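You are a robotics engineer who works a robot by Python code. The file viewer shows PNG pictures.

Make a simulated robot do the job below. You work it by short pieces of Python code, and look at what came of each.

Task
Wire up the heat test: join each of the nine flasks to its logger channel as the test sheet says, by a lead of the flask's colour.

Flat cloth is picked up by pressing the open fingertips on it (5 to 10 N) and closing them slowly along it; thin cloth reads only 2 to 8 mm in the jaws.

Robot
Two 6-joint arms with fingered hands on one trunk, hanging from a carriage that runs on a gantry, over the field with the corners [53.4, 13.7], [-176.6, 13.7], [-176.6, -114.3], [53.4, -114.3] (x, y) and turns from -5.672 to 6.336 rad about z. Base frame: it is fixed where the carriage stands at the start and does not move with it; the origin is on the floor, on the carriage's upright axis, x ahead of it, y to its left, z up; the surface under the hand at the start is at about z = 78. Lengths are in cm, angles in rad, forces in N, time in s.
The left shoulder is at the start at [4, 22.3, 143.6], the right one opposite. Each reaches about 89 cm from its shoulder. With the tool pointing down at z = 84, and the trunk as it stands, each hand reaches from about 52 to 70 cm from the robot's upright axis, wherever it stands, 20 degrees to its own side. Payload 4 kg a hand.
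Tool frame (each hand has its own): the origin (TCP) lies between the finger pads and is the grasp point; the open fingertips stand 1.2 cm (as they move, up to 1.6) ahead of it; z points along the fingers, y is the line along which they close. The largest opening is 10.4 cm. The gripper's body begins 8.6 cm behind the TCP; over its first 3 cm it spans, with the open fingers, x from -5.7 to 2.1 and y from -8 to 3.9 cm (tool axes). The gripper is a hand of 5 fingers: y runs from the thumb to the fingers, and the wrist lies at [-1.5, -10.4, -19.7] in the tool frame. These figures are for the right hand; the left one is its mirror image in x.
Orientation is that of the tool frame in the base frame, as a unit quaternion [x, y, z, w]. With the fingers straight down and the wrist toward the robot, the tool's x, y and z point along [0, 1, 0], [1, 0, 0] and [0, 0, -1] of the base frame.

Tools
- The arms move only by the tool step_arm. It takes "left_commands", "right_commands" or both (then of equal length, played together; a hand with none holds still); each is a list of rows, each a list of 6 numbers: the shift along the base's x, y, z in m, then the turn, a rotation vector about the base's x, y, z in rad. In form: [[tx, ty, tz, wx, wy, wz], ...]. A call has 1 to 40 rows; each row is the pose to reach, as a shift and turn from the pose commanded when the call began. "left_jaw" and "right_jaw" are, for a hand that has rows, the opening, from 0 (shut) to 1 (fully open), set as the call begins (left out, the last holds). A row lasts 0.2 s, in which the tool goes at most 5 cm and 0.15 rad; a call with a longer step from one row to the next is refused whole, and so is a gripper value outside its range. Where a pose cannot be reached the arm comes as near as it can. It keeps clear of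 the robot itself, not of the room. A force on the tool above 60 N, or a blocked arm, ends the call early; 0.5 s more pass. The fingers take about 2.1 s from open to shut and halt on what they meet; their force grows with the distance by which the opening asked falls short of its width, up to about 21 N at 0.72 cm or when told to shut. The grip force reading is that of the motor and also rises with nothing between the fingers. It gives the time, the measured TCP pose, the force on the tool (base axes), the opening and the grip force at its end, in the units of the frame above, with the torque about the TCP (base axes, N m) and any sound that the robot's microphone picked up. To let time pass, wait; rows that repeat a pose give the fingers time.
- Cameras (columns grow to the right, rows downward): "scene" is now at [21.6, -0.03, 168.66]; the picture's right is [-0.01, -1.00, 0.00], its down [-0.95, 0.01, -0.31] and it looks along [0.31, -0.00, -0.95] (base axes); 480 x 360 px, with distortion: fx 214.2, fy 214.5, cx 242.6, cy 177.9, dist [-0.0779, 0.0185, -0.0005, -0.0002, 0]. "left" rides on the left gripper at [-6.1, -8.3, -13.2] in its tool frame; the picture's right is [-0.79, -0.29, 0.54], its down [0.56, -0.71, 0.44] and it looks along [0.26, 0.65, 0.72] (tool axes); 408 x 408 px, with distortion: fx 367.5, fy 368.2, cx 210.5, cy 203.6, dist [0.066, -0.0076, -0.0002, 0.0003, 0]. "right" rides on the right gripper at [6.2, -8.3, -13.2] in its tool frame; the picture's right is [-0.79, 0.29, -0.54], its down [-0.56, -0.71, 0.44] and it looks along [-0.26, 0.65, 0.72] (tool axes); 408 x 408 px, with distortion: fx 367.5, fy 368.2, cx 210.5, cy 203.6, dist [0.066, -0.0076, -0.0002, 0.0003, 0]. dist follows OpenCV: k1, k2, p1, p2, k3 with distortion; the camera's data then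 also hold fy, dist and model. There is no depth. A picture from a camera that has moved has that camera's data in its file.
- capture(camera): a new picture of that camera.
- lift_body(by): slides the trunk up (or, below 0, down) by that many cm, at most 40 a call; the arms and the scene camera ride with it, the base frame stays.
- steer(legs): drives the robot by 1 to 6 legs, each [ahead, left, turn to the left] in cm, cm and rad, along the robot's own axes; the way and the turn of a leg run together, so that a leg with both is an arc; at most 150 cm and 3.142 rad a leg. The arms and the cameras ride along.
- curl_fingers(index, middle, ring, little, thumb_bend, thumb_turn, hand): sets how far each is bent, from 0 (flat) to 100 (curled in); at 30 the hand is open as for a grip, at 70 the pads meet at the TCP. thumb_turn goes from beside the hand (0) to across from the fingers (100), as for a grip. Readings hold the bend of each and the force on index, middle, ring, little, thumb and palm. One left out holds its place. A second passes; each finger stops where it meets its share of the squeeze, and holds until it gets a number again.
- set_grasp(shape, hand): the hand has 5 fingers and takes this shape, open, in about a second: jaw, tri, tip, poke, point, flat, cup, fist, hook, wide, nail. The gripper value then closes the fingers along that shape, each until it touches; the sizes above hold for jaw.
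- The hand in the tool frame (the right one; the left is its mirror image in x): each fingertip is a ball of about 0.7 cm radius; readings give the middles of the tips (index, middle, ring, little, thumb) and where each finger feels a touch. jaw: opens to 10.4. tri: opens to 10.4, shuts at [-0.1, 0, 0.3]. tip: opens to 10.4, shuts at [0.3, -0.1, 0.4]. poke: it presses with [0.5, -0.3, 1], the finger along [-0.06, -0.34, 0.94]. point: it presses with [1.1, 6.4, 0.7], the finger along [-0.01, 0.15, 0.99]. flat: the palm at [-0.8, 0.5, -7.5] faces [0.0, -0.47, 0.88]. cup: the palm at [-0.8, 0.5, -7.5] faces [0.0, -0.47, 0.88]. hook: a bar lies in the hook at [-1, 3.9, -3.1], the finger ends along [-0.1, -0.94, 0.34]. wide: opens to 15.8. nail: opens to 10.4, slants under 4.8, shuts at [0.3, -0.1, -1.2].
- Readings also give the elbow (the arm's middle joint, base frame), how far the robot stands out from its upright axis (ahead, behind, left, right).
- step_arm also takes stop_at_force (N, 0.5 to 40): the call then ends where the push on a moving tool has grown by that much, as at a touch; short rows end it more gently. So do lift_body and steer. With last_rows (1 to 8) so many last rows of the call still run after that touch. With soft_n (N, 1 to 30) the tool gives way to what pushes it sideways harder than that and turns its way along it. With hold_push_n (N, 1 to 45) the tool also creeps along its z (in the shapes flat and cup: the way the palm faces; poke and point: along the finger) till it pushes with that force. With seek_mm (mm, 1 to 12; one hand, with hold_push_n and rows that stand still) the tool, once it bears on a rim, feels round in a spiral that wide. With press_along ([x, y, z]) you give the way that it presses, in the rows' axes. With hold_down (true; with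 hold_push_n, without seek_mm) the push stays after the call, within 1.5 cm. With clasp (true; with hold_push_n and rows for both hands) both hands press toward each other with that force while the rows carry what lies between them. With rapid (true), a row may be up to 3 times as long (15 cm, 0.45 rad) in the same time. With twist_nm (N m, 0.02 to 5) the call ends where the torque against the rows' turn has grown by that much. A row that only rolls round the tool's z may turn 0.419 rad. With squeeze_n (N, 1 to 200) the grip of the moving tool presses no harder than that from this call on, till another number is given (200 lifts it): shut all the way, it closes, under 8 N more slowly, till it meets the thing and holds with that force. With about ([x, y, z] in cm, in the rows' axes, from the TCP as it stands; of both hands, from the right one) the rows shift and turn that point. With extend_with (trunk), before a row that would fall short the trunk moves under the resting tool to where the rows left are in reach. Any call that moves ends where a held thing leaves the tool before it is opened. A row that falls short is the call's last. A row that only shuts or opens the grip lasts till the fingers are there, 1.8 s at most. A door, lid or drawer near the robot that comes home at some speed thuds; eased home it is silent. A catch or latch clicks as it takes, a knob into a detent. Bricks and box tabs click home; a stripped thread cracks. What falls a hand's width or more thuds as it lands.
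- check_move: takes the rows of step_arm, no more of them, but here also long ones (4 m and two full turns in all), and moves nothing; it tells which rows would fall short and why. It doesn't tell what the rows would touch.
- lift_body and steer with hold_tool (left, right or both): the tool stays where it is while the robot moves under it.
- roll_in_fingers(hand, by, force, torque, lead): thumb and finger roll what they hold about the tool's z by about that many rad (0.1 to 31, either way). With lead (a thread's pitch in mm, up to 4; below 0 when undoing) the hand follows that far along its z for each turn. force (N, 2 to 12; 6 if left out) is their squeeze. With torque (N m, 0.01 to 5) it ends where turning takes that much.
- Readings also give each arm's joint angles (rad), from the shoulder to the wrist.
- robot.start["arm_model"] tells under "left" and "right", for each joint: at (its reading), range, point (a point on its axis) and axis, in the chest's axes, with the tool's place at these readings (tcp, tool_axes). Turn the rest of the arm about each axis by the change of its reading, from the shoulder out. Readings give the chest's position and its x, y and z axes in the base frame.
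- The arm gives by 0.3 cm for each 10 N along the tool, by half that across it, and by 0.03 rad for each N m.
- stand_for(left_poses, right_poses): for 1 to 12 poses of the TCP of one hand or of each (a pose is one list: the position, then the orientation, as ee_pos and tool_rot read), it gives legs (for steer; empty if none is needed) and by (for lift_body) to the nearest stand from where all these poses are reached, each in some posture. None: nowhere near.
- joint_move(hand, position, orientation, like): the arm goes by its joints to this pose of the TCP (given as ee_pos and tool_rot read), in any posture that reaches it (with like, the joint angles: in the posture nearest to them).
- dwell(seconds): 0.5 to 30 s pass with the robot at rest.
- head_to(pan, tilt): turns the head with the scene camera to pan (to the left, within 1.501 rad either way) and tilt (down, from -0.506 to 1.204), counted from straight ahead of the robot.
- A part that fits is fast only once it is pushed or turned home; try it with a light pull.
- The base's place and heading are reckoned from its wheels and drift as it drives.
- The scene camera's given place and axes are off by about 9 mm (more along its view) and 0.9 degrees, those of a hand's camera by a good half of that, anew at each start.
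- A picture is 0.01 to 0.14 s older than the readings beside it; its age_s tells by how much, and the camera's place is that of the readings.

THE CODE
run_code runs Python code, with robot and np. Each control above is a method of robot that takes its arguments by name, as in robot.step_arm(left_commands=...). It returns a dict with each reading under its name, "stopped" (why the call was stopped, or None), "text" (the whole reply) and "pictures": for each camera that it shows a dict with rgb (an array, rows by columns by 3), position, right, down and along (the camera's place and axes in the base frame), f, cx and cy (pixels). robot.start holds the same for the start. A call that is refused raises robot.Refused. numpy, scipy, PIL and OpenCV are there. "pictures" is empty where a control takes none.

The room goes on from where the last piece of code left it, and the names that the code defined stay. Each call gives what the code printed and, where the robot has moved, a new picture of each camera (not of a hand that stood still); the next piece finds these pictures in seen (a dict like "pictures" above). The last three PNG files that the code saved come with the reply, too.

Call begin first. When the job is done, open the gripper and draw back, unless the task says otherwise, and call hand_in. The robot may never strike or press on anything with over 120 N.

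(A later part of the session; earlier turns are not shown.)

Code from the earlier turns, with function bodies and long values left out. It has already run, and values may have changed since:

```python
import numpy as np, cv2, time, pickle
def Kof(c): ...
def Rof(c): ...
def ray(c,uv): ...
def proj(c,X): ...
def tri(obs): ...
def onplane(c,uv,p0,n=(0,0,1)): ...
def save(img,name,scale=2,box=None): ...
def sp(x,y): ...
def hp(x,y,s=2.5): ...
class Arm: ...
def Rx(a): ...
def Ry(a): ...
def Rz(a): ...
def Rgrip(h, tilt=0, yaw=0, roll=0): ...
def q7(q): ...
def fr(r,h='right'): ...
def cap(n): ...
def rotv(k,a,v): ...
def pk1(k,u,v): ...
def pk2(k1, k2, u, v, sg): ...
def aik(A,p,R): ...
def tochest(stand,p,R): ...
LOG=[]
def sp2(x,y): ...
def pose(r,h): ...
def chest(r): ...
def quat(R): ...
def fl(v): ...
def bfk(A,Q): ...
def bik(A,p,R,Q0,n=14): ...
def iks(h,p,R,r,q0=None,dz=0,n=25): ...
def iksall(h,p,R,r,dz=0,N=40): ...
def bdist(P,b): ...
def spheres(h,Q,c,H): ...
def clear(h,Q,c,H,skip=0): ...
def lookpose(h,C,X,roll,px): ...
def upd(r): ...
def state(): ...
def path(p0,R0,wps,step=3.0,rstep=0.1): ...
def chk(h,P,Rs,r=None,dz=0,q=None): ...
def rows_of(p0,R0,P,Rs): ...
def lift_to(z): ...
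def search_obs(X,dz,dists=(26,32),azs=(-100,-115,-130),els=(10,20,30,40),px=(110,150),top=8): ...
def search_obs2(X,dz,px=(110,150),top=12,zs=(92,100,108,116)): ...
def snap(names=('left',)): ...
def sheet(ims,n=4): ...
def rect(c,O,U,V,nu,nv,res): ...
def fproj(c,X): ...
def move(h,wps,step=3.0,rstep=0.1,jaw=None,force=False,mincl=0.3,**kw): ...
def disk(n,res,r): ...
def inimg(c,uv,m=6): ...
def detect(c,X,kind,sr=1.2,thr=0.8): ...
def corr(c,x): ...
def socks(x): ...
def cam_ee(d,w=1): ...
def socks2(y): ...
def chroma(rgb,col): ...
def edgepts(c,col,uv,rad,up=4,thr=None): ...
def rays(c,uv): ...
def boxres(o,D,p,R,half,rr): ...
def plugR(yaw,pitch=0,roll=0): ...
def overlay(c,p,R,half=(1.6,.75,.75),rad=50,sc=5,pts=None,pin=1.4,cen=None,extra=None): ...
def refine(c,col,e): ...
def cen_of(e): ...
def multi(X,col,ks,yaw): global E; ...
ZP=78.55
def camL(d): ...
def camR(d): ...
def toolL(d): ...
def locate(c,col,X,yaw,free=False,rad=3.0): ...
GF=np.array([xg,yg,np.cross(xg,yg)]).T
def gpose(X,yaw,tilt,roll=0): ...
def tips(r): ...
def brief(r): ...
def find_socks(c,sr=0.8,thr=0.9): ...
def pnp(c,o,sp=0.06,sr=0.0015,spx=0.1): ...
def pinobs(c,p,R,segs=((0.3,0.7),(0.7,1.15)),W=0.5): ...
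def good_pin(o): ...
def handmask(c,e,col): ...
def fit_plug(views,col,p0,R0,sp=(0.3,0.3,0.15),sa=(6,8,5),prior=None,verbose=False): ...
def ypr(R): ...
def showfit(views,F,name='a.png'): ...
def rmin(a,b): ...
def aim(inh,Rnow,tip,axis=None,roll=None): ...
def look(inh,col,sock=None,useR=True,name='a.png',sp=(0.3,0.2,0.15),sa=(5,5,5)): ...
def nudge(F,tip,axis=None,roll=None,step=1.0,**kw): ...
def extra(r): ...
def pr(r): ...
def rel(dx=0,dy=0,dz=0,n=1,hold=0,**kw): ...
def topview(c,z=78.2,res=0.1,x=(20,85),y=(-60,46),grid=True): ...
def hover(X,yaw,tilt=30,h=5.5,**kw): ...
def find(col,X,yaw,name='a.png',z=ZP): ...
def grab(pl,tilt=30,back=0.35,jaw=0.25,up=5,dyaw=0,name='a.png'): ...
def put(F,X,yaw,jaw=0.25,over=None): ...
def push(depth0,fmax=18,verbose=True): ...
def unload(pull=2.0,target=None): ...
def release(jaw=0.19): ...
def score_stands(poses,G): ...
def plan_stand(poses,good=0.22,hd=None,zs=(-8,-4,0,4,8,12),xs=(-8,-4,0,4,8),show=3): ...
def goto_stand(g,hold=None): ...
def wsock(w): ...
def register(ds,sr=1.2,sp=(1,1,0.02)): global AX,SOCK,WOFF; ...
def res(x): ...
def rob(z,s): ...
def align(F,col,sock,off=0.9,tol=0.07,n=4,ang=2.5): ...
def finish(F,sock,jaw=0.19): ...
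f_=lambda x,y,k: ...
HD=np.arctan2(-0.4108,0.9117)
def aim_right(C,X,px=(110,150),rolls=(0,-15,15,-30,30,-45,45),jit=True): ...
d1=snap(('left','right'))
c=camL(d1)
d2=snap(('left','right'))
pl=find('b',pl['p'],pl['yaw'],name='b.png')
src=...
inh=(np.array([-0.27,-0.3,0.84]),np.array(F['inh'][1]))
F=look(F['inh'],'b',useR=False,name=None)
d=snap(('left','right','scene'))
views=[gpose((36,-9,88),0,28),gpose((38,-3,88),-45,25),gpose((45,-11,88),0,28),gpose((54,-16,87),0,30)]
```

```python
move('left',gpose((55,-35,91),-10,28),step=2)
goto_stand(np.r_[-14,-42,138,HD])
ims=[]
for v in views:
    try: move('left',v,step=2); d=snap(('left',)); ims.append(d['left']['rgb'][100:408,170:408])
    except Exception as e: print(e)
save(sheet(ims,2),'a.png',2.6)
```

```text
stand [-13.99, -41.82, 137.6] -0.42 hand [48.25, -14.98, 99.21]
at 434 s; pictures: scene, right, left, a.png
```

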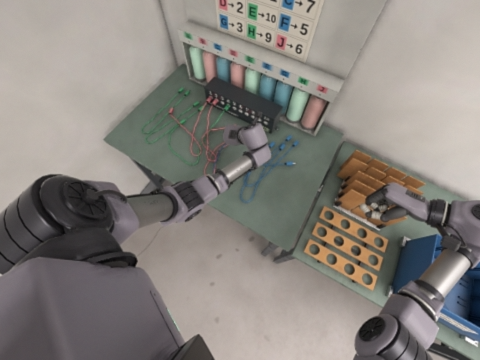

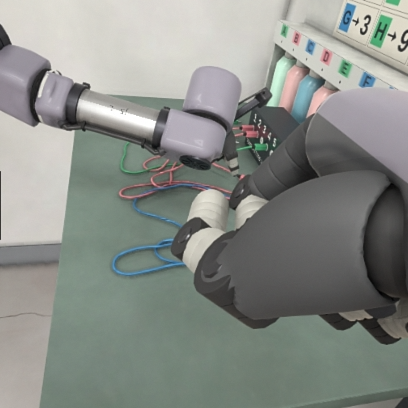

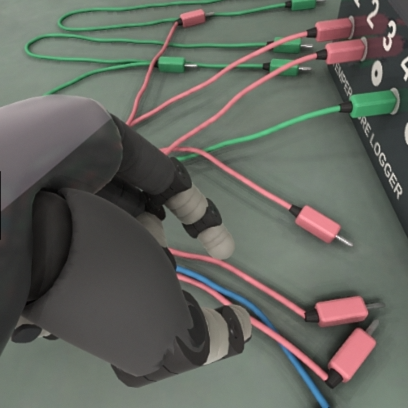

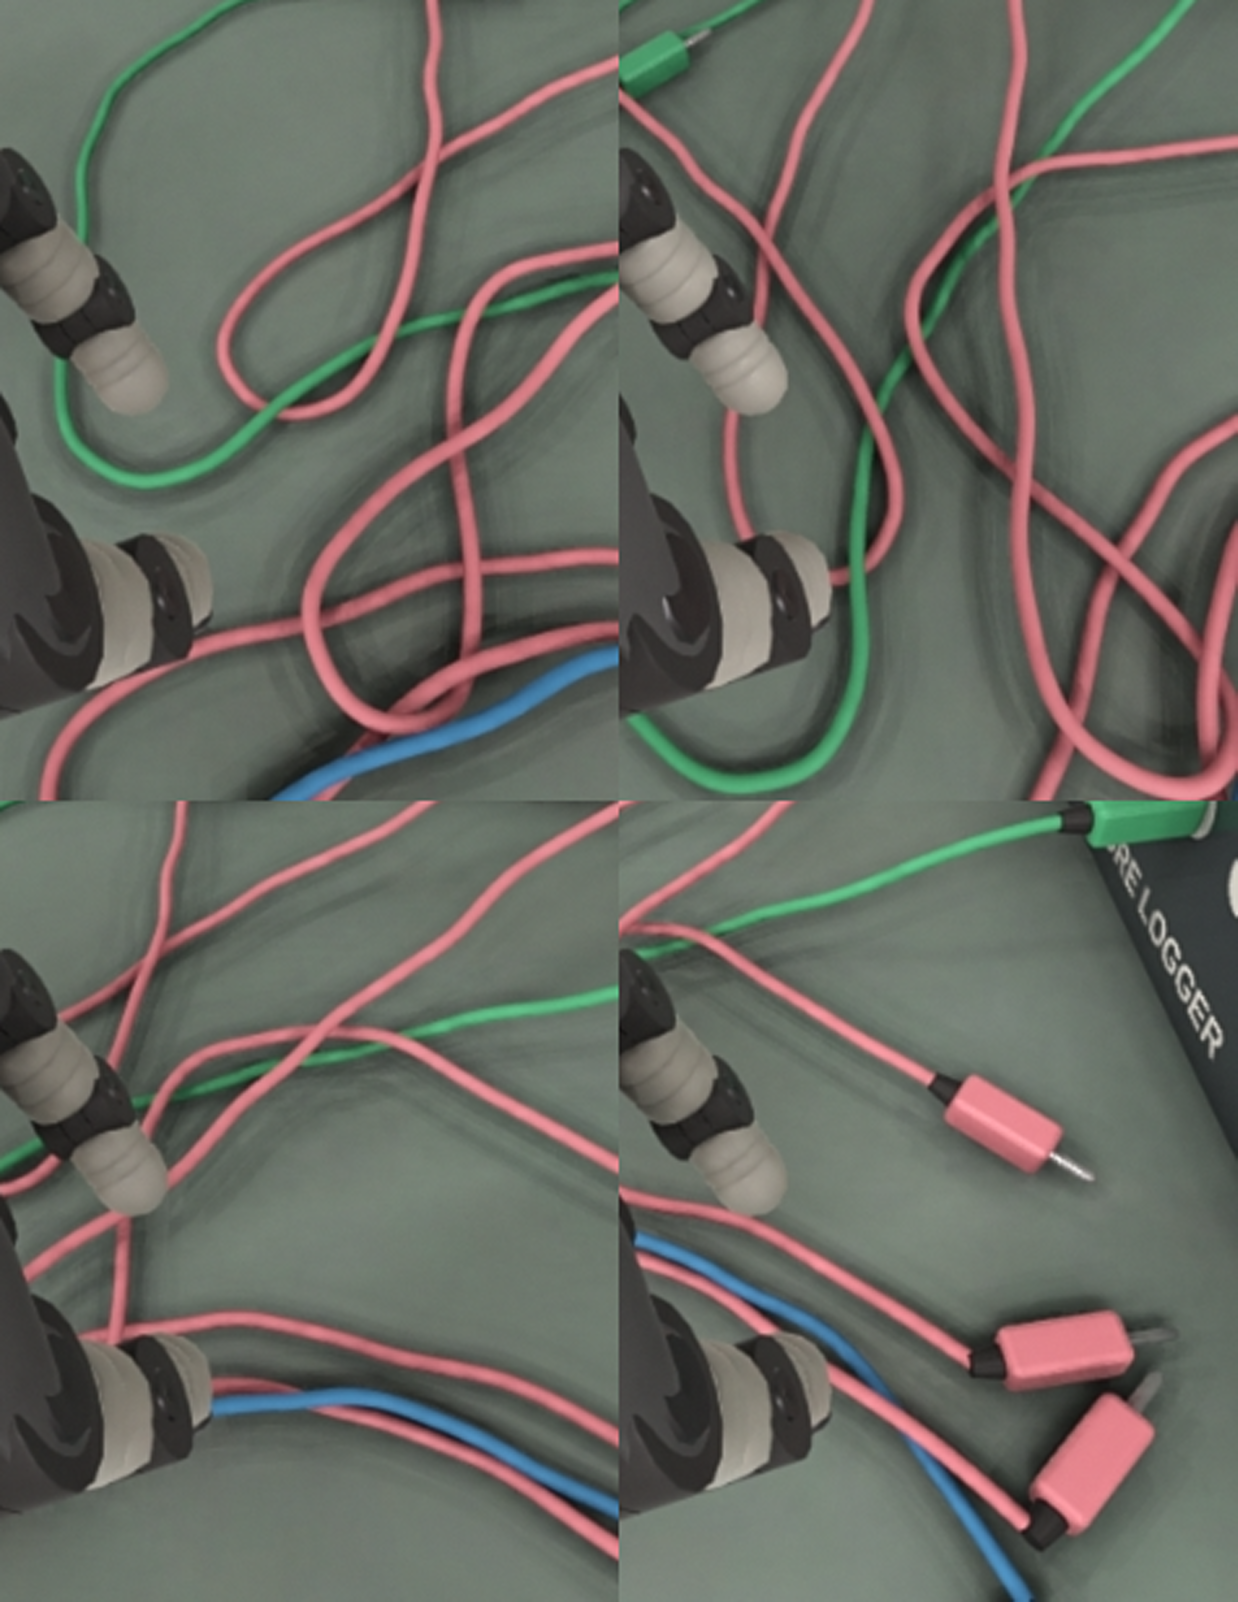

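```python
d=LOG[-1]; c=camL(d)
PL={}
for n,col,uv,yaw in (('r6','r',(352,355),45),('r5','r',(340,310),0),('r4','r',(318,224),-35)):
    X=onplane(c,uv,ZP); q=locate(c,col,X,yaw,rad=2.2); PL[n]=q; print(n,q['p'],round(q['yaw']),round(q['inl'],2))
X6=PL['r6']['p']
g=plan_stand([gpose(X6+[0,0,.4],35,28),gpose(X6+[0,0,6],35,28),gpose((62,-23,79),-15,30),gpose((60,-8.5,79),-32,30),gpose((60,-18.5,79),-10,30),gpose((66,-9,84.4),0,30)],xs=(-8,-4,0,4,8),zs=(-4,0,4))
```

```text
r6 [ 61.001 -17.734  78.55 ] 40 0.86
r5 [ 61.119 -15.171  78.55 ] 4 0.88
r4 [61.408 -8.504 78.55 ] -47 0.91
here [-9.   -9.   -9.    0.12 -0.19 -9.  ]
[ -4.   -58.   130.    -0.42] [0.21 0.2  0.65 0.28 0.67 0.56]
[ -4.   -62.   130.    -0.42] [0.24 0.25 0.71 0.18 0.62 0.5 ]
[ -4.   -54.   130.    -0.42] [0.18 0.16 0.56 0.38 0.64 0.63]
at 434 s; pictures: none, as the robot has not moved
```

```python
move('left',gpose((54,-16,96),0,28),step=2)
goto_stand(np.r_[-4,-56,131,HD])
move('left',gpose((58,-21,89),0,35)); d2=snap(('left','right')); register([d2])
hover(X6,35,tilt=28,h=6)
pl=find('r',X6,40,name='b.png')
```

```text
Traceback (most recent call last):
  File "code83", line 3, in <module>
    goto_stand(np.r_[-4,-56,131,HD])
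    ~~~~~~~~~~^^^^^^^^^^^^^^^^^^^^^^
RuntimeError: drive too close for left
at 436 s; pictures: scene, left
```

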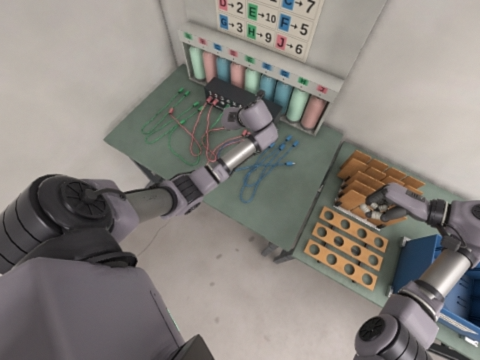

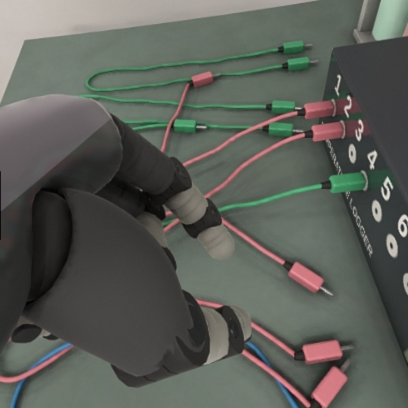

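```python
move('left',gpose((47,-12,97),0,28),step=2)
goto_stand(np.r_[-4,-56,131,HD])
move('left',gpose((58,-21,89),0,35)); d2=snap(('left','right')); register([d2])
hover(X6,35,tilt=28,h=6)
pl=find('r',X6,40,name='b.png')
```

```text
stand [-3.97, -56.12, 131.07] -0.418 hand [56.49, -26.26, 90.51]
registered [0.026 0.026 0.001] sd [0.049 0.041 0.001] n [6, 9] max res 0.8
plug [ 61.   -17.68  78.55] 39.8 inliers 0.48
at 444 s; pictures: scene, right, left, b.png
```

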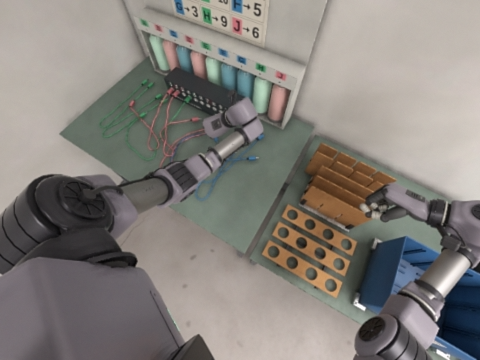

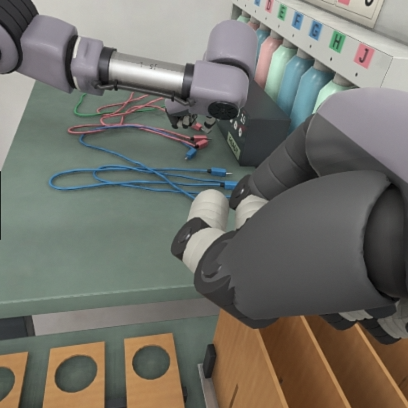

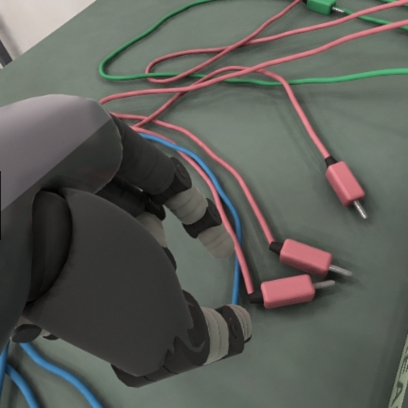

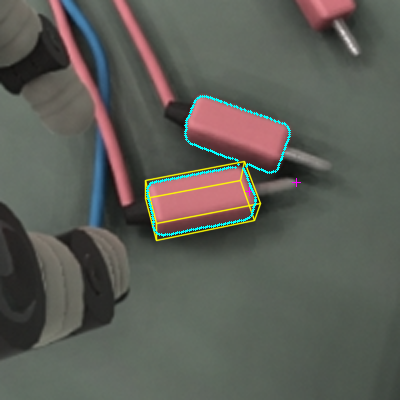

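```python
F=grab(pl,tilt=28,jaw=0.18,up=3,back=0.95)
```

```text
STOPPED stopped in row 12 (left hand): the force on the tool changed by as much as was asked; the commanded pose now lies on the row's line, as far along as the tool got
tips z [79.   78.99]
t 452.4 stop None ee [60.0, -18.59, 79.2] F [0.78, -0.49, 3.35] w 0.61 ff [14.7, 0.0, 0.0, 0.0, 18.1, 0.0] tips [-0.63, 0.73, 0.36] [0.15, -1.28, 0.3] {}
on table [ 61.25 -17.9   78.56] [33.7 -0.1  1.4] in hand [-0.786 -0.498  1.219] [-0.823 -0.322  0.468]
t 454.8 stop None ee [59.98, -18.46, 82.01] F [0.1, 0.4, 0.0] w 0.91 ff [7.1, 0.1, 0.0, 0.0, 7.0, 0.0] tips [-0.59, 0.96, 0.33] [-0.03, -1.42, 0.17] {}
   plug from pinch [ 0.98  0.02 -0.58]
socks L 0 0 [0. 0. 0.] R 4 0.03 | change [ 0.05  0.14  0.05  0.55 -1.39  4.85] ypr [38.5  1.3  2. ] sd [0.01 0.06 0.11] pins [[None, None]] ff 7.0 7.0 F [-0.13, -0.26, -0.6]
at 455 s; pictures: scene, left, a.png
```

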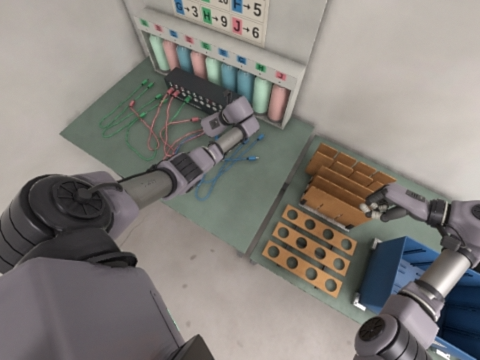

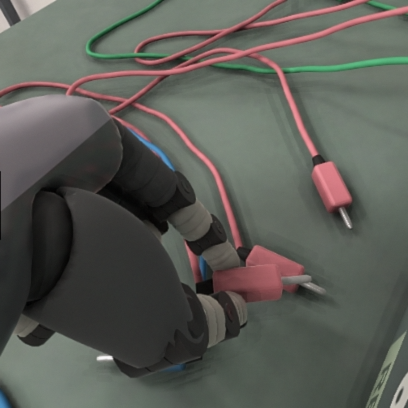

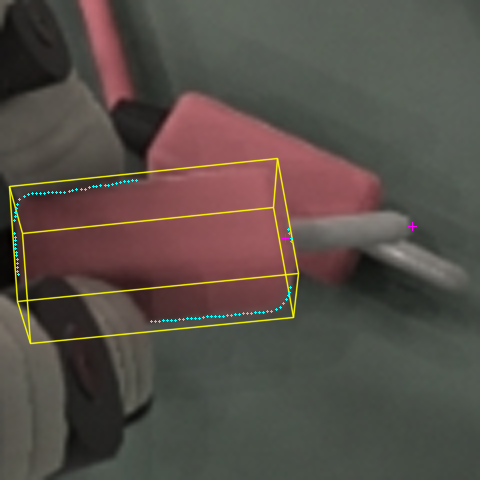

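```python
src=open('lib13.py').read().replace("r=move('left',(p1+[0,0,-0.1],R1),step=0.25","r=move('left',(p1+[0,0,-0.35],R1),step=0.25")
open('lib13.py','w').write(src); exec(src)
move('left',gpose((61,-22.5,82.5),-5,28),step=1)
put(F,(62.8,-24),-22,jaw=0.22)
rel(0,0,3,n=3)
move('left',gpose((56,-20,88),-10,30),step=1.5)
d=snap(('left',)); save(topview(camL(d),z=78.6,x=(48,68),y=(-30,-2),res=0.04),'a.png',1)
```

```text
STOPPED stopped in row 6 (left hand): the force on the tool changed by as much as was asked; the commanded pose now lies on the row's line, as far along as the tool got
tips z [80.165 80.14 ]
at 467 s; pictures: scene, left, a.png
```

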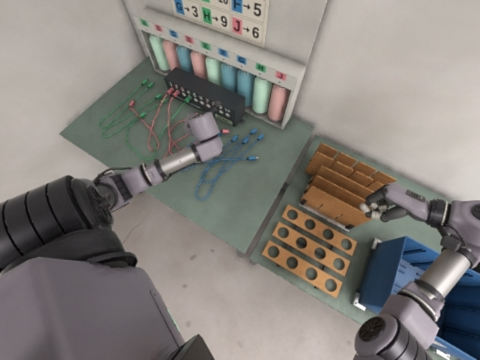

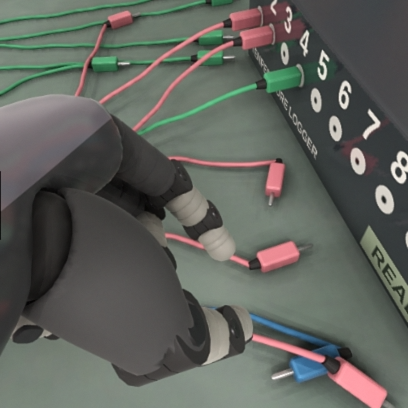

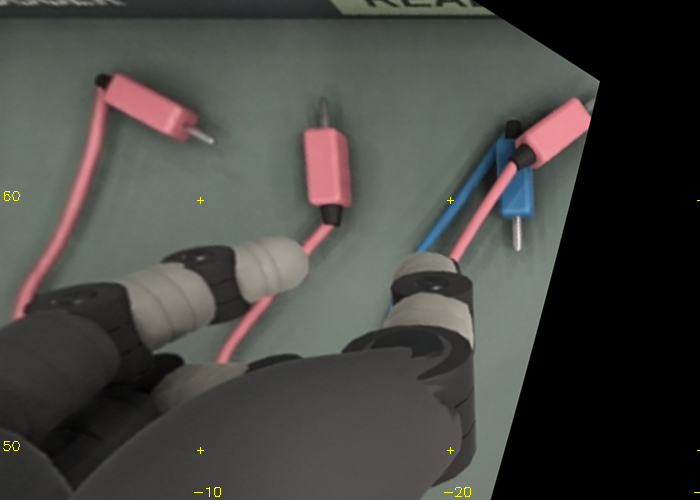

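```python
lib=r'''
def cable_at(c,col,X,yaw,z=78.15,W=1.6):
    """centre of a cable near X, across its direction"""
    a=Rz(yaw)@[1,0,0];n=Rz(yaw)@[0,1,0]; X=np.array([X[0],X[1],z])
    im=rect(c,X,a,n,20,int(2*W/0.03),0.03); ch,t=chroma(im,col); w=np.clip(ch.mean(1)-t,0,None); s=(np.arange(len(w))-(len(w)-1)/2)*0.03
    k=w.argmax(); m=np.abs(s-s[k])<0.4
    return X+n*(w*s*m).sum()/((w*m).sum()+1e-9),float(w.max())
def cable_pinch(X,yaw,tilt=25,jaw=0.2):
    rel(hold=3,left_jaw=jaw)
    p1,R1=gpose((X[0],X[1],ZP+3),yaw,tilt); move('left',(p1,R1),step=1.5)
    r=move('left',[(p1+[0,0,-1.2],R1),(p1+[0,0,-2.95],R1)],step=0.25,stop_at_force=3,mincl=-1.5); print('tips z',tips(r)[:,2])
    r=rel(0,0,-0.12,hold=1); r=rel(hold=6,left_jaw=0,squeeze_n=4); brief(r)
'''
open('lib17.py','w').write(lib); exec(lib)
Xc,w=cable_at(camL(d),'r',(60.7,-5.1),-15); print(Xc,w)
g=plan_stand([gpose((60.7,-5.1,79),-15,25),gpose((53,-7.5,79),-5,25),gpose((54,-9,86),0,30),gpose((58,-7,79),0,30),gpose((61,-19,79),0,30),gpose((63,-24.3,79.4),-50,25),gpose((66,-9,84.4),0,30)],xs=(-8,-4,0,4),zs=(-4,0,4))
```

```text
[60.748 -4.922 78.15 ] 0.06990640610456467
here [0.51 0.5  0.33 0.52 0.58 0.48 0.61]
[ -4.   -54.   134.    -0.42] [0.52 0.56 0.41 0.52 0.54 0.42 0.52]
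[ -4.   -50.   130.    -0.42] [0.59 0.57 0.4  0.53 0.49 0.59 0.6 ]
[ -4.   -50.   134.    -0.42] [0.6  0.58 0.47 0.52 0.47 0.46 0.57]
at 467 s; pictures: none, as the robot has not moved
```

```python
move('left',gpose((59,-7,88),-12,28),step=2)
cable_pinch(Xc,-15)
d=snap(('left',)); a0=d['left']
r=rel(-4,-1.2,0,n=8,hold=1);brief(r)
d=snap(('left',)); a1=d['left']
r=rel(-4,-1.5,0,n=8,hold=1);brief(r)
d=snap(('left',))
save(np.hstack([a['rgb'][140:408,140:408] for a in (a0,a1,d['left'])]),'a.png',2)
```

```text
STOPPED stopped in row 12 (left hand): the force on the tool changed by as much as was asked; the commanded pose now lies on the row's line, as far along as the tool got
tips z [79.031 79.048]
t 477.1 stop None ee [60.61, -4.87, 79.29] F [-0.03, -1.66, 4.69] w 0.02 ff [0.1, 0.1, 0.1, 0.0, 10.0, 0.0] tips [-0.49, 0.06, 0.3] [0.0, -0.49, 0.41] {}
t 479.8 stop None ee [56.62, -5.87, 79.24] F [1.4, -0.3, 3.7] w 0.02 ff [0.0, 0.1, 0.1, 0.1, 0.0, 0.0] tips [-0.64, 0.06, 0.42] [0.08, -0.4, 0.38] {}
t 482.5 stop None ee [52.64, -7.47, 79.3] F [1.8, 0.4, 4.4] w 0.02 ff [0.1, 0.0, 0.1, 0.1, 0.0, 0.0] tips [-0.54, 0.19, 0.41] [0.11, -0.25, 0.42] {}
at 483 s; pictures: scene, left, a.png
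```

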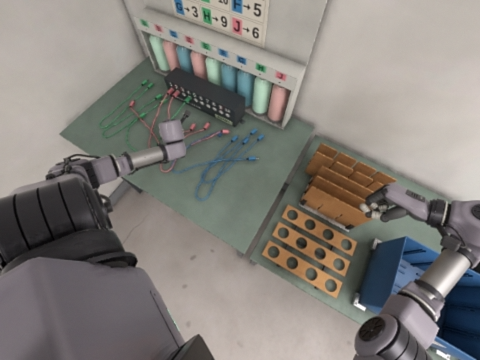

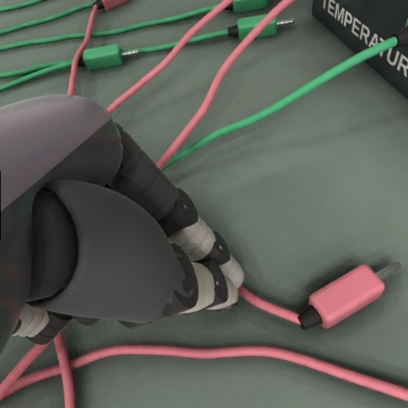

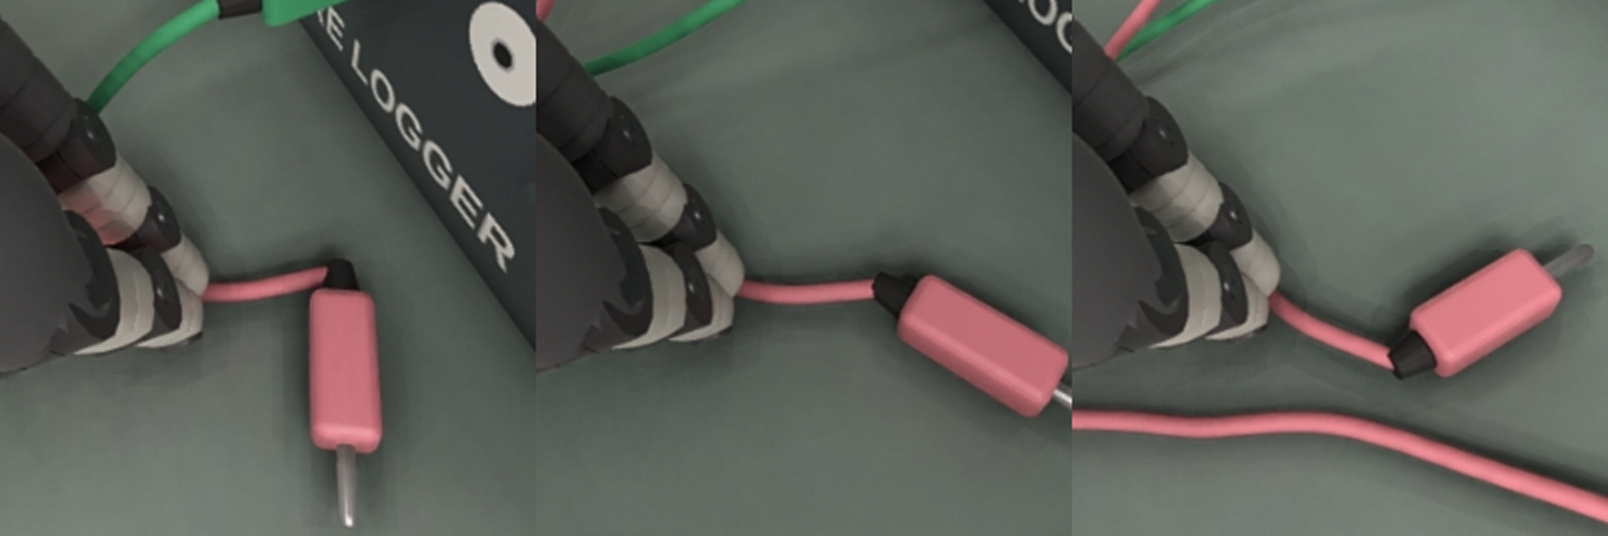

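```python
c=camL(d); X4=onplane(c,(346,295),ZP); print(X4)
rel(hold=4,left_jaw=0.22); rel(0,0,5,n=5)
hover(X4,0,h=6)
pl=find('r',X4,10,name='b.png')
```

```text
[ 57.629 -10.006  78.55 ]
plug [ 56.34 -13.62  78.55] -38.7 inliers 0.47
at 491 s; pictures: scene, left, b.png
```

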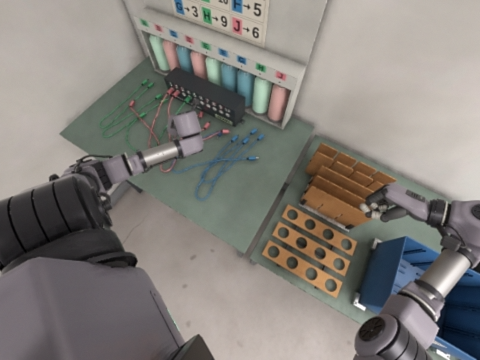

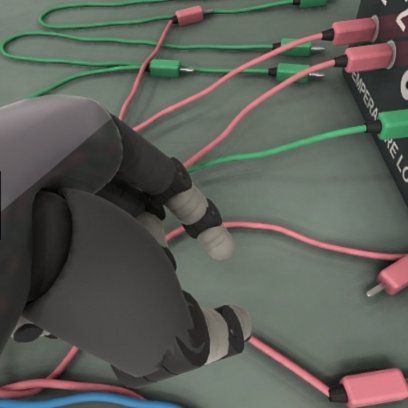

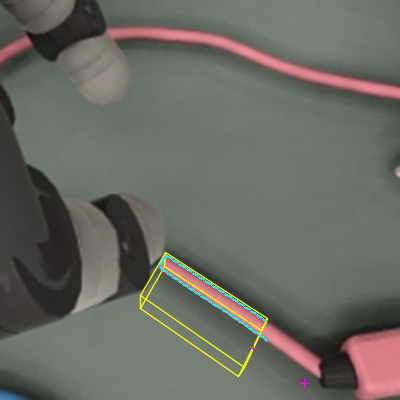

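```python
move('left',gpose((52,-8,92),0,30),step=2); dA=snap(('left',))
move('left',gpose((53,3,92),0,28),step=2); dB=snap(('left',))
save(np.hstack([dA['left']['rgb'],dB['left']['rgb']]),'a.png',2)
g=plan_stand([gpose((57,3,82),10,25),gpose((50,-3,90),0,25),gpose((42,-12,92),-20,25),gpose((33,-26,90),-40,25),gpose((31,-20,95),-50,25),gpose((33,-6,82),-50,25)],xs=(-24,-18,-12,-6),zs=(-4,0,4,8))
```

```text
Traceback (most recent call last):
  File "code90", line 2, in <module>
    move('left',gpose((52,-8,92),0,30),step=2); dA=snap(('left',))
    ~~~~^^^^^^^^^^^^^^^^^^^^^^^^^^^^^^^^^^^^^^
RuntimeError: path check: margin [ 0.35  0.28  0.15 -9.   -9.  ] clear [ 8.6 10.  11.5 12.7 13.6] other [46.8 47.6 48.7 50.2 47.5]
at 491 s; pictures: none, as the robot has not moved
```

```python
g=plan_stand([gpose((52,-8,92),0,30),gpose((53,3,92),0,28),gpose((57,3,82),10,25),gpose((50,-3,90),0,25),gpose((42,-12,92),-20,25),gpose((33,-26,90),-40,25),gpose((31,-20,95),-50,25),gpose((33,-6,82),-50,25)],xs=(-24,-18,-12,-6),zs=(-4,0,4,8))
move('left',gpose((56,-18,90),0,30),step=2)
goto_stand(g)
move('left',gpose((52,-8,92),0,30),step=2); dA=snap(('left','right')); register([dA])
move('left',gpose((53,3,92),0,28),step=2); dB=snap(('left',))
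save(np.hstack([dA['left']['rgb'],dB['left']['rgb']]),'a.png',2)
```

```text
here [-9.   -9.    0.4  -9.   -9.    0.07 -9.   -9.  ]
[ -8.   -46.   138.    -0.42] [0.42 0.41 0.27 0.46 0.47 0.13 0.14 0.17]
[-14.   -42.   134.    -0.42] [0.35 0.49 0.08 0.36 0.34 0.07 0.11 0.35]
[ -2.   -46.   142.    -0.42] [0.45 0.34 0.42 0.42 0.49 0.04 0.16 0.05]
stand [-7.9, -46.19, 138.07] -0.418 hand [51.71, -8.11, 97.02]
registered [-0.089  0.011 -0.001] sd [0.173 0.133 0.003] n [6] max res 2.0
at 499 s; pictures: scene, right, left, a.png
```

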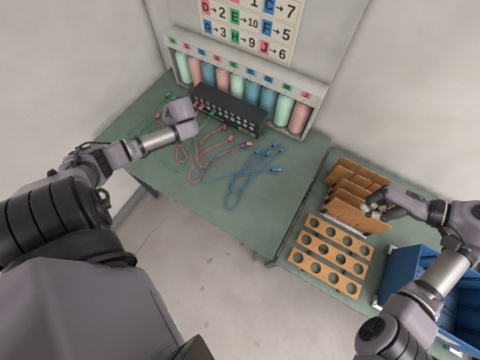

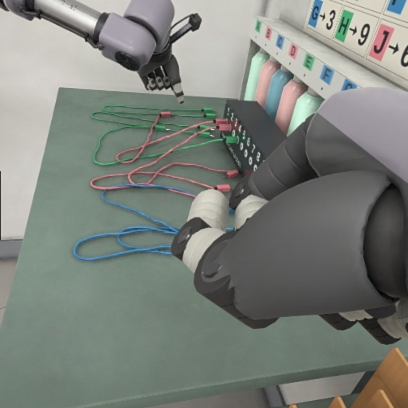

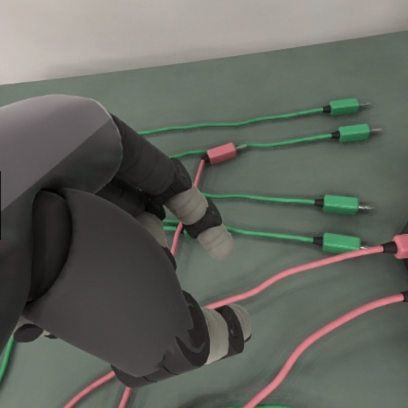

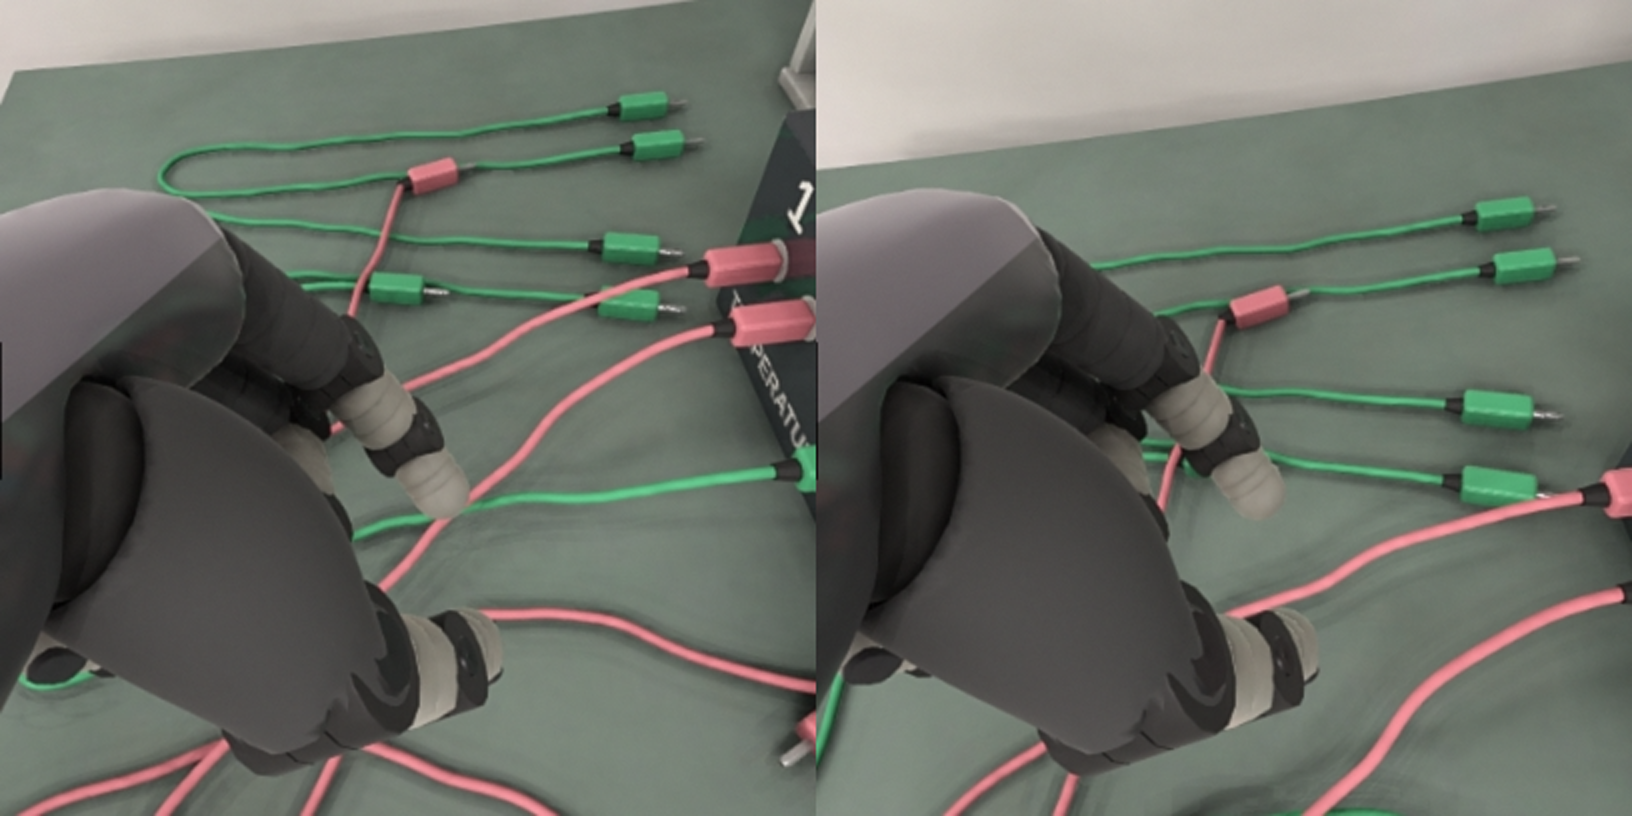

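```python
cA,cB=camL(dA),camL(dB)
def curve_tri(cA,pa,cB,pb):
    pb=np.array(pb,float); t=np.linspace(0,len(pb)-1,120); B=np.stack([np.interp(t,np.arange(len(pb)),pb[:,k]) for k in (0,1)],1); out=[]
    for a in pa:
        S=[tri([(cA,a),(cB,tuple(b))]) for b in B]; out.append(min(S,key=lambda s:s[1][0]))
    return out
for X,e in curve_tri(cA,[hp(x,y,2) for x,y in ((680,340),(640,360),(595,384),(555,412),(510,465))],cB,[hp(x-816,y,2) for x,y in ((1622,592),(1556,620),(1490,657),(1432,693),(1405,728),(1380,766),(1316,810))]): print(X,e)
```

```text
[62.174  4.046 84.119] [0.01, 0.01]
[60.463  3.466 83.836] [0.01, 0.01]
[58.569  2.742 83.518] [0.02, 0.02]
[56.752  1.641 83.437] [0.01, 0.01]
[54.792  0.265 82.08 ] [0.0, 0.0]
at 499 s; pictures: none, as the robot has not moved
```

```python
move('left',gpose((59.6,3.1,88),10,25),step=1.5,jaw=0.25)
move('left',gpose((59.6,3.1,81.6),10,25),step=0.7,stop_at_force=3)
r=rel(hold=8,left_jaw=0,squeeze_n=8);brief(r)
d=snap(('left',));a0=d['left']
move('left',gpose((56,1,86),5,25),step=0.7,stop_at_force=3)
d=snap(('left','right'));brief(d['st'])
save(np.hstack([a0['rgb'],d['left']['rgb']]),'a.png',2)
```

```text
t 507.0 stop None ee [59.29, 3.04, 81.8] F [0.08, 0.19, -0.05] w 0.0 ff [0.0, 0.0, 0.1, 0.0, 0.1, 0.0] tips [-0.61, 0.42, 0.35] [0.12, -0.23, 0.28] {}
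STOPPED stopped in row 6 (left hand): the force on the tool changed by as much as was asked; the commanded pose now lies on the row's line, as far along as the tool got
t 510.1 stop None ee [57.23, 1.74, 83.84] F [-0.2, 0.02, -0.45] w 0.0 ff [0.0, 0.1, 0.0, 0.0, 0.1, 0.1] tips [-0.6, 0.29, 0.4] [0.21, -0.24, 0.29] {}
at 510 s; pictures: scene, left, a.png
```

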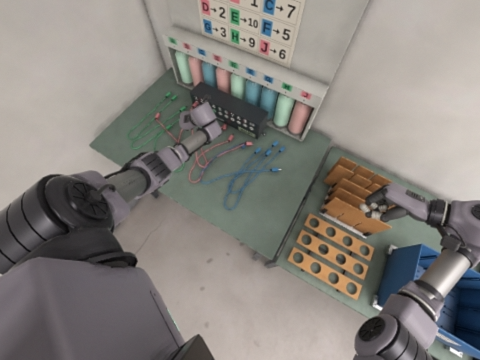

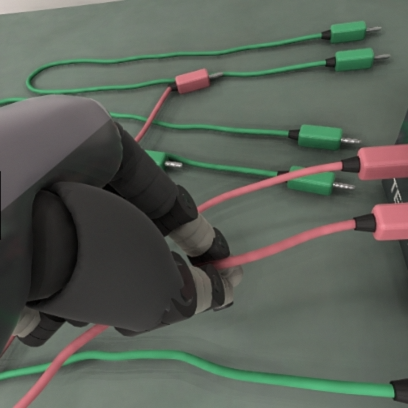

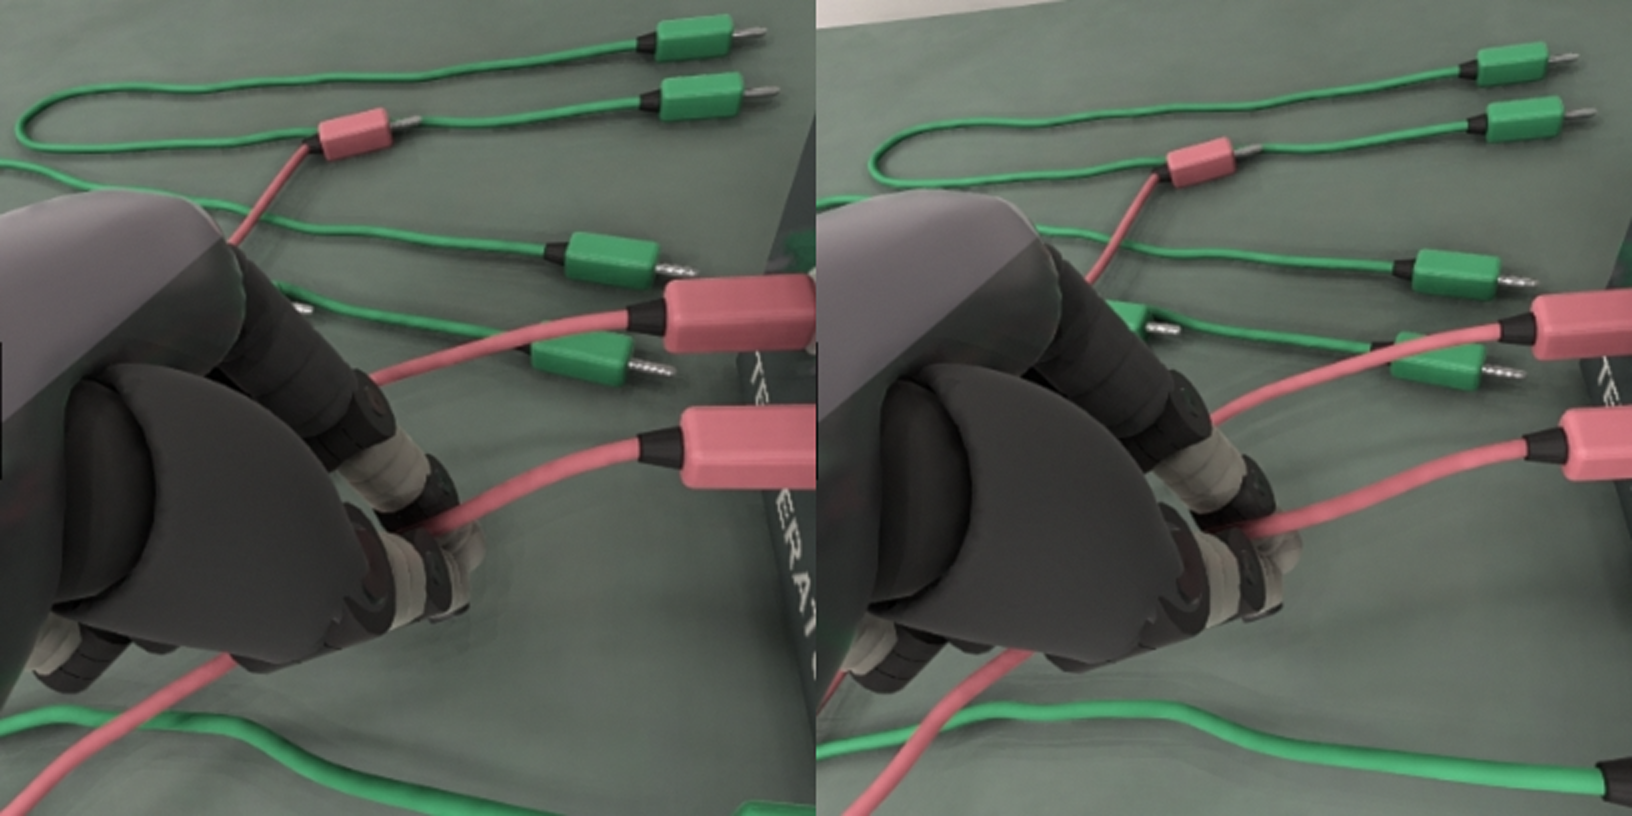

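```python
rel(hold=5,left_jaw=0.25); rel(0,0,7,n=5)
r=upd(robot.set_grasp(shape='nail',hand='left'))
r=rel(hold=8,left_jaw=0.25); print(r['left_fingertips'])
GN=np.array([-0.38,-0.1,-1.28])
def npose(X,yaw,tilt):
    R=Rgrip('left',tilt,yaw)@GF.T; return np.array(X,float)-R@GN,R
move('left',npose((57.5,2,88),10,10),step=1.5)
d=snap(('left',)); a0=d['left']
move('left',npose((57.5,2,81.7),10,10),step=0.7,stop_at_force=3)
r=rel(hold=8,left_jaw=0,squeeze_n=10);brief(r)
d=snap(('left',));a1=d['left']
move('left',npose((54,-0.5,86),5,10),step=0.7,stop_at_force=2.5)
d=snap(('left','right'));brief(d['st'])
save(np.hstack([a['rgb'][140:408,140:408] for a in (a0,a1,d['left'])]),'a.png',2)
```

```text
[[-0.8, 1.99, -1.22], [0.98, -0.47, -4.76], [2.58, -0.64, -5.5], [4.16, -1.02, -6.22], [-0.15, -2.19, -1.31]]
Traceback (most recent call last):
  File "code94", line 10, in <module>
    move('left',npose((57.5,2,81.7),10,10),step=0.7,stop_at_force=3)
    ~~~~^^^^^^^^^^^^^^^^^^^^^^^^^^^^^^^^^^^^^^^^^^^^^^^^^^^^^^^^^^^^
RuntimeError: path check: margin [ 0.57  0.52  0.46  0.39  0.3   0.1  -9.   -9.   -9.   -9.  ] clear [8.  7.9 7.7 7.6 7.3 6.8 6.4 5.9 5.4 5. ] other [43.3 43.2 43.  42.9 42.2 40.7 39.7 40.7 39.9 42.6]
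at 520 s; pictures: scene, left
```

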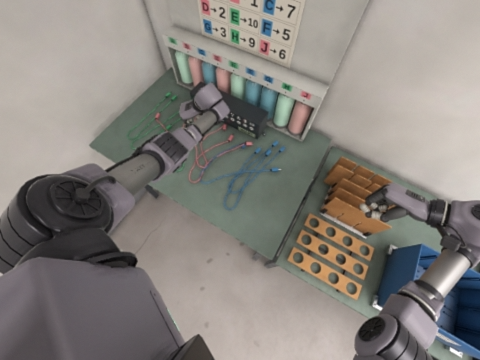

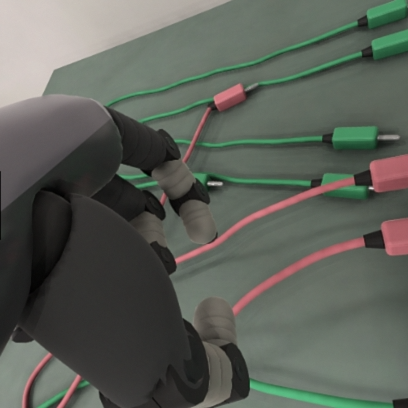

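```python
rel(0,0,4,n=3); lift_to(134)
move('left',npose((57.5,2,88),10,13),step=1.5)
move('left',npose((57.5,2,81.7),10,13),step=0.7,stop_at_force=3)
r=rel(hold=8,left_jaw=0,squeeze_n=10);brief(r)
d=snap(('left',));a1=d['left']
move('left',npose((54,-0.5,86),5,13),step=0.7,stop_at_force=2.5)
d=snap(('left','right'));brief(d['st'])
save(np.hstack([a['rgb'][140:408,140:408] for a in (a1,d['left'])]),'a.png',2)
```

```text
t 528.7 stop None ee [57.34, 1.88, 80.41] F [0.08, -0.21, 0.13] w 0.0 ff [0.0, 0.1, 0.0, 0.0, 0.1, 0.0] tips [-0.57, 0.22, -1.18] [0.05, -0.54, -1.25] {}
t 533.1 stop None ee [54.09, -0.35, 84.59] F [0.36, -0.03, -0.53] w 0.0 ff [0.0, 0.0, 0.1, 0.1, 0.1, 0.1] tips [-0.57, 0.22, -1.18] [0.05, -0.54, -1.25] {}
at 533 s; pictures: scene, right, left, a.png
```

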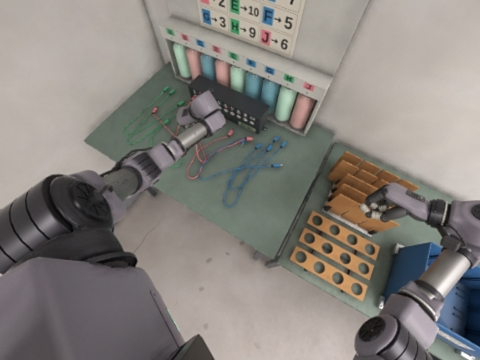

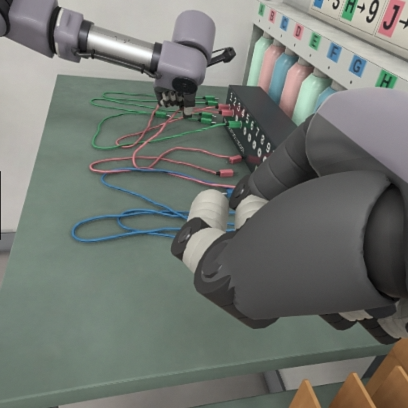

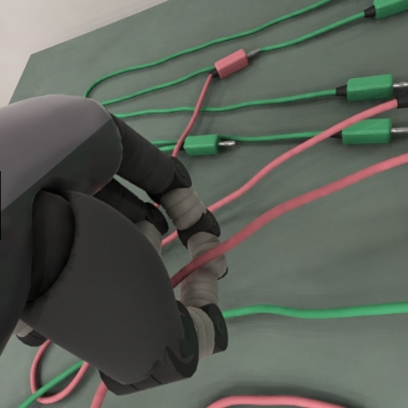

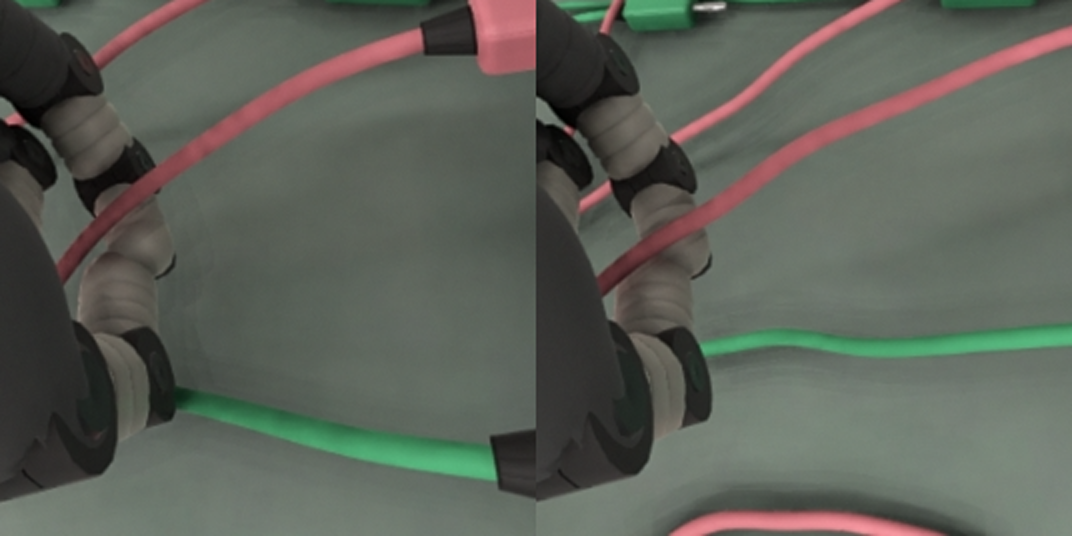

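```python
ims=[]
for X,yaw in (((47,-6,90),0),((42,-14,91),-15),((37,-22,91),-25)):
    try:
        r=move('left',npose(X,yaw,13),step=0.7,stop_at_force=2.5)
    except Exception as e: print(e);break
    d=snap(('left','right'));print(d['st']['left_mean force']); ims.append(d['right']['rgb'][70:260,40:260])
    if r['stopped']: break
save(np.hstack(ims),'a.png',2.6)
```

```text
[1.07, 0.14, -0.2]
[0.94, 0.71, -0.51]
STOPPED stopped in row 6 (left hand): the force on the tool changed by as much as was asked; the commanded pose now lies on the row's line, as far along as the tool got
[0.85, 0.63, -0.72]
at 545 s; pictures: scene, left, a.png
```

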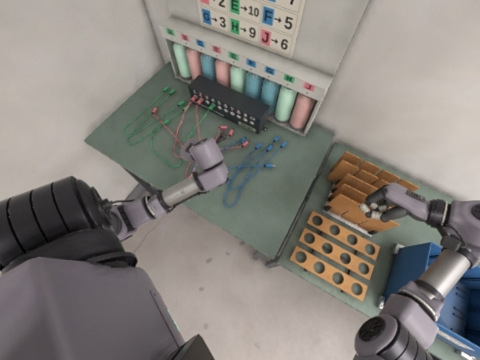

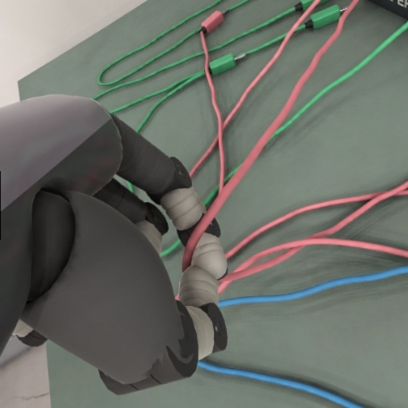

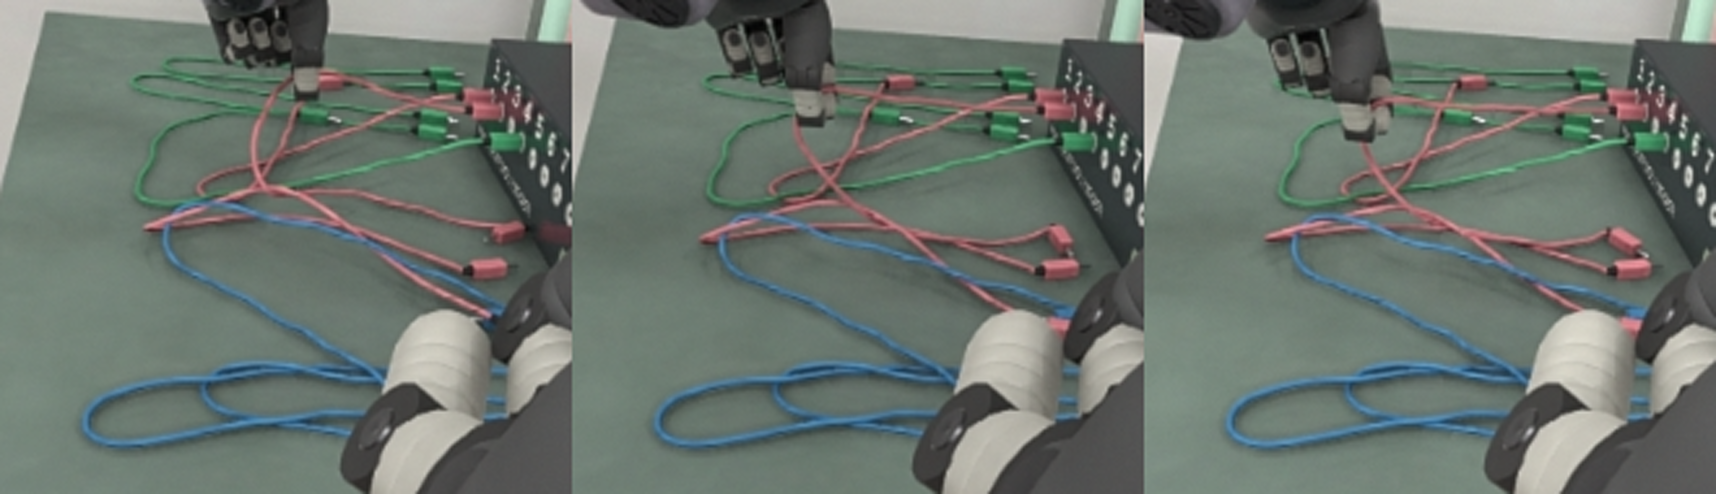

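```python
ims=[]
for X,yaw in (((38,-22,88),-20),((35,-27,87),-25),((33,-31,87),-25)):
    try:
        r=move('left',npose(X,yaw,13),step=0.5,stop_at_force=3.5)
    except Exception as e: print(e);break
    d=snap(('left','right'));print(d['st']['left_mean force'],d['st']['left_ee_pos']); ims.append(d['right']['rgb'][70:260,40:260])
    if r['stopped']: break
save(np.hstack(ims),'a.png',2.6)
```

```text
STOPPED stopped in row 11 (left hand): the force on the tool changed by as much as was asked; the commanded pose now lies on the row's line, as far along as the tool got
[1.09, 1.28, -0.2] [39.17, -19.61, 87.88]
at 549 s; pictures: scene, left, a.png
```

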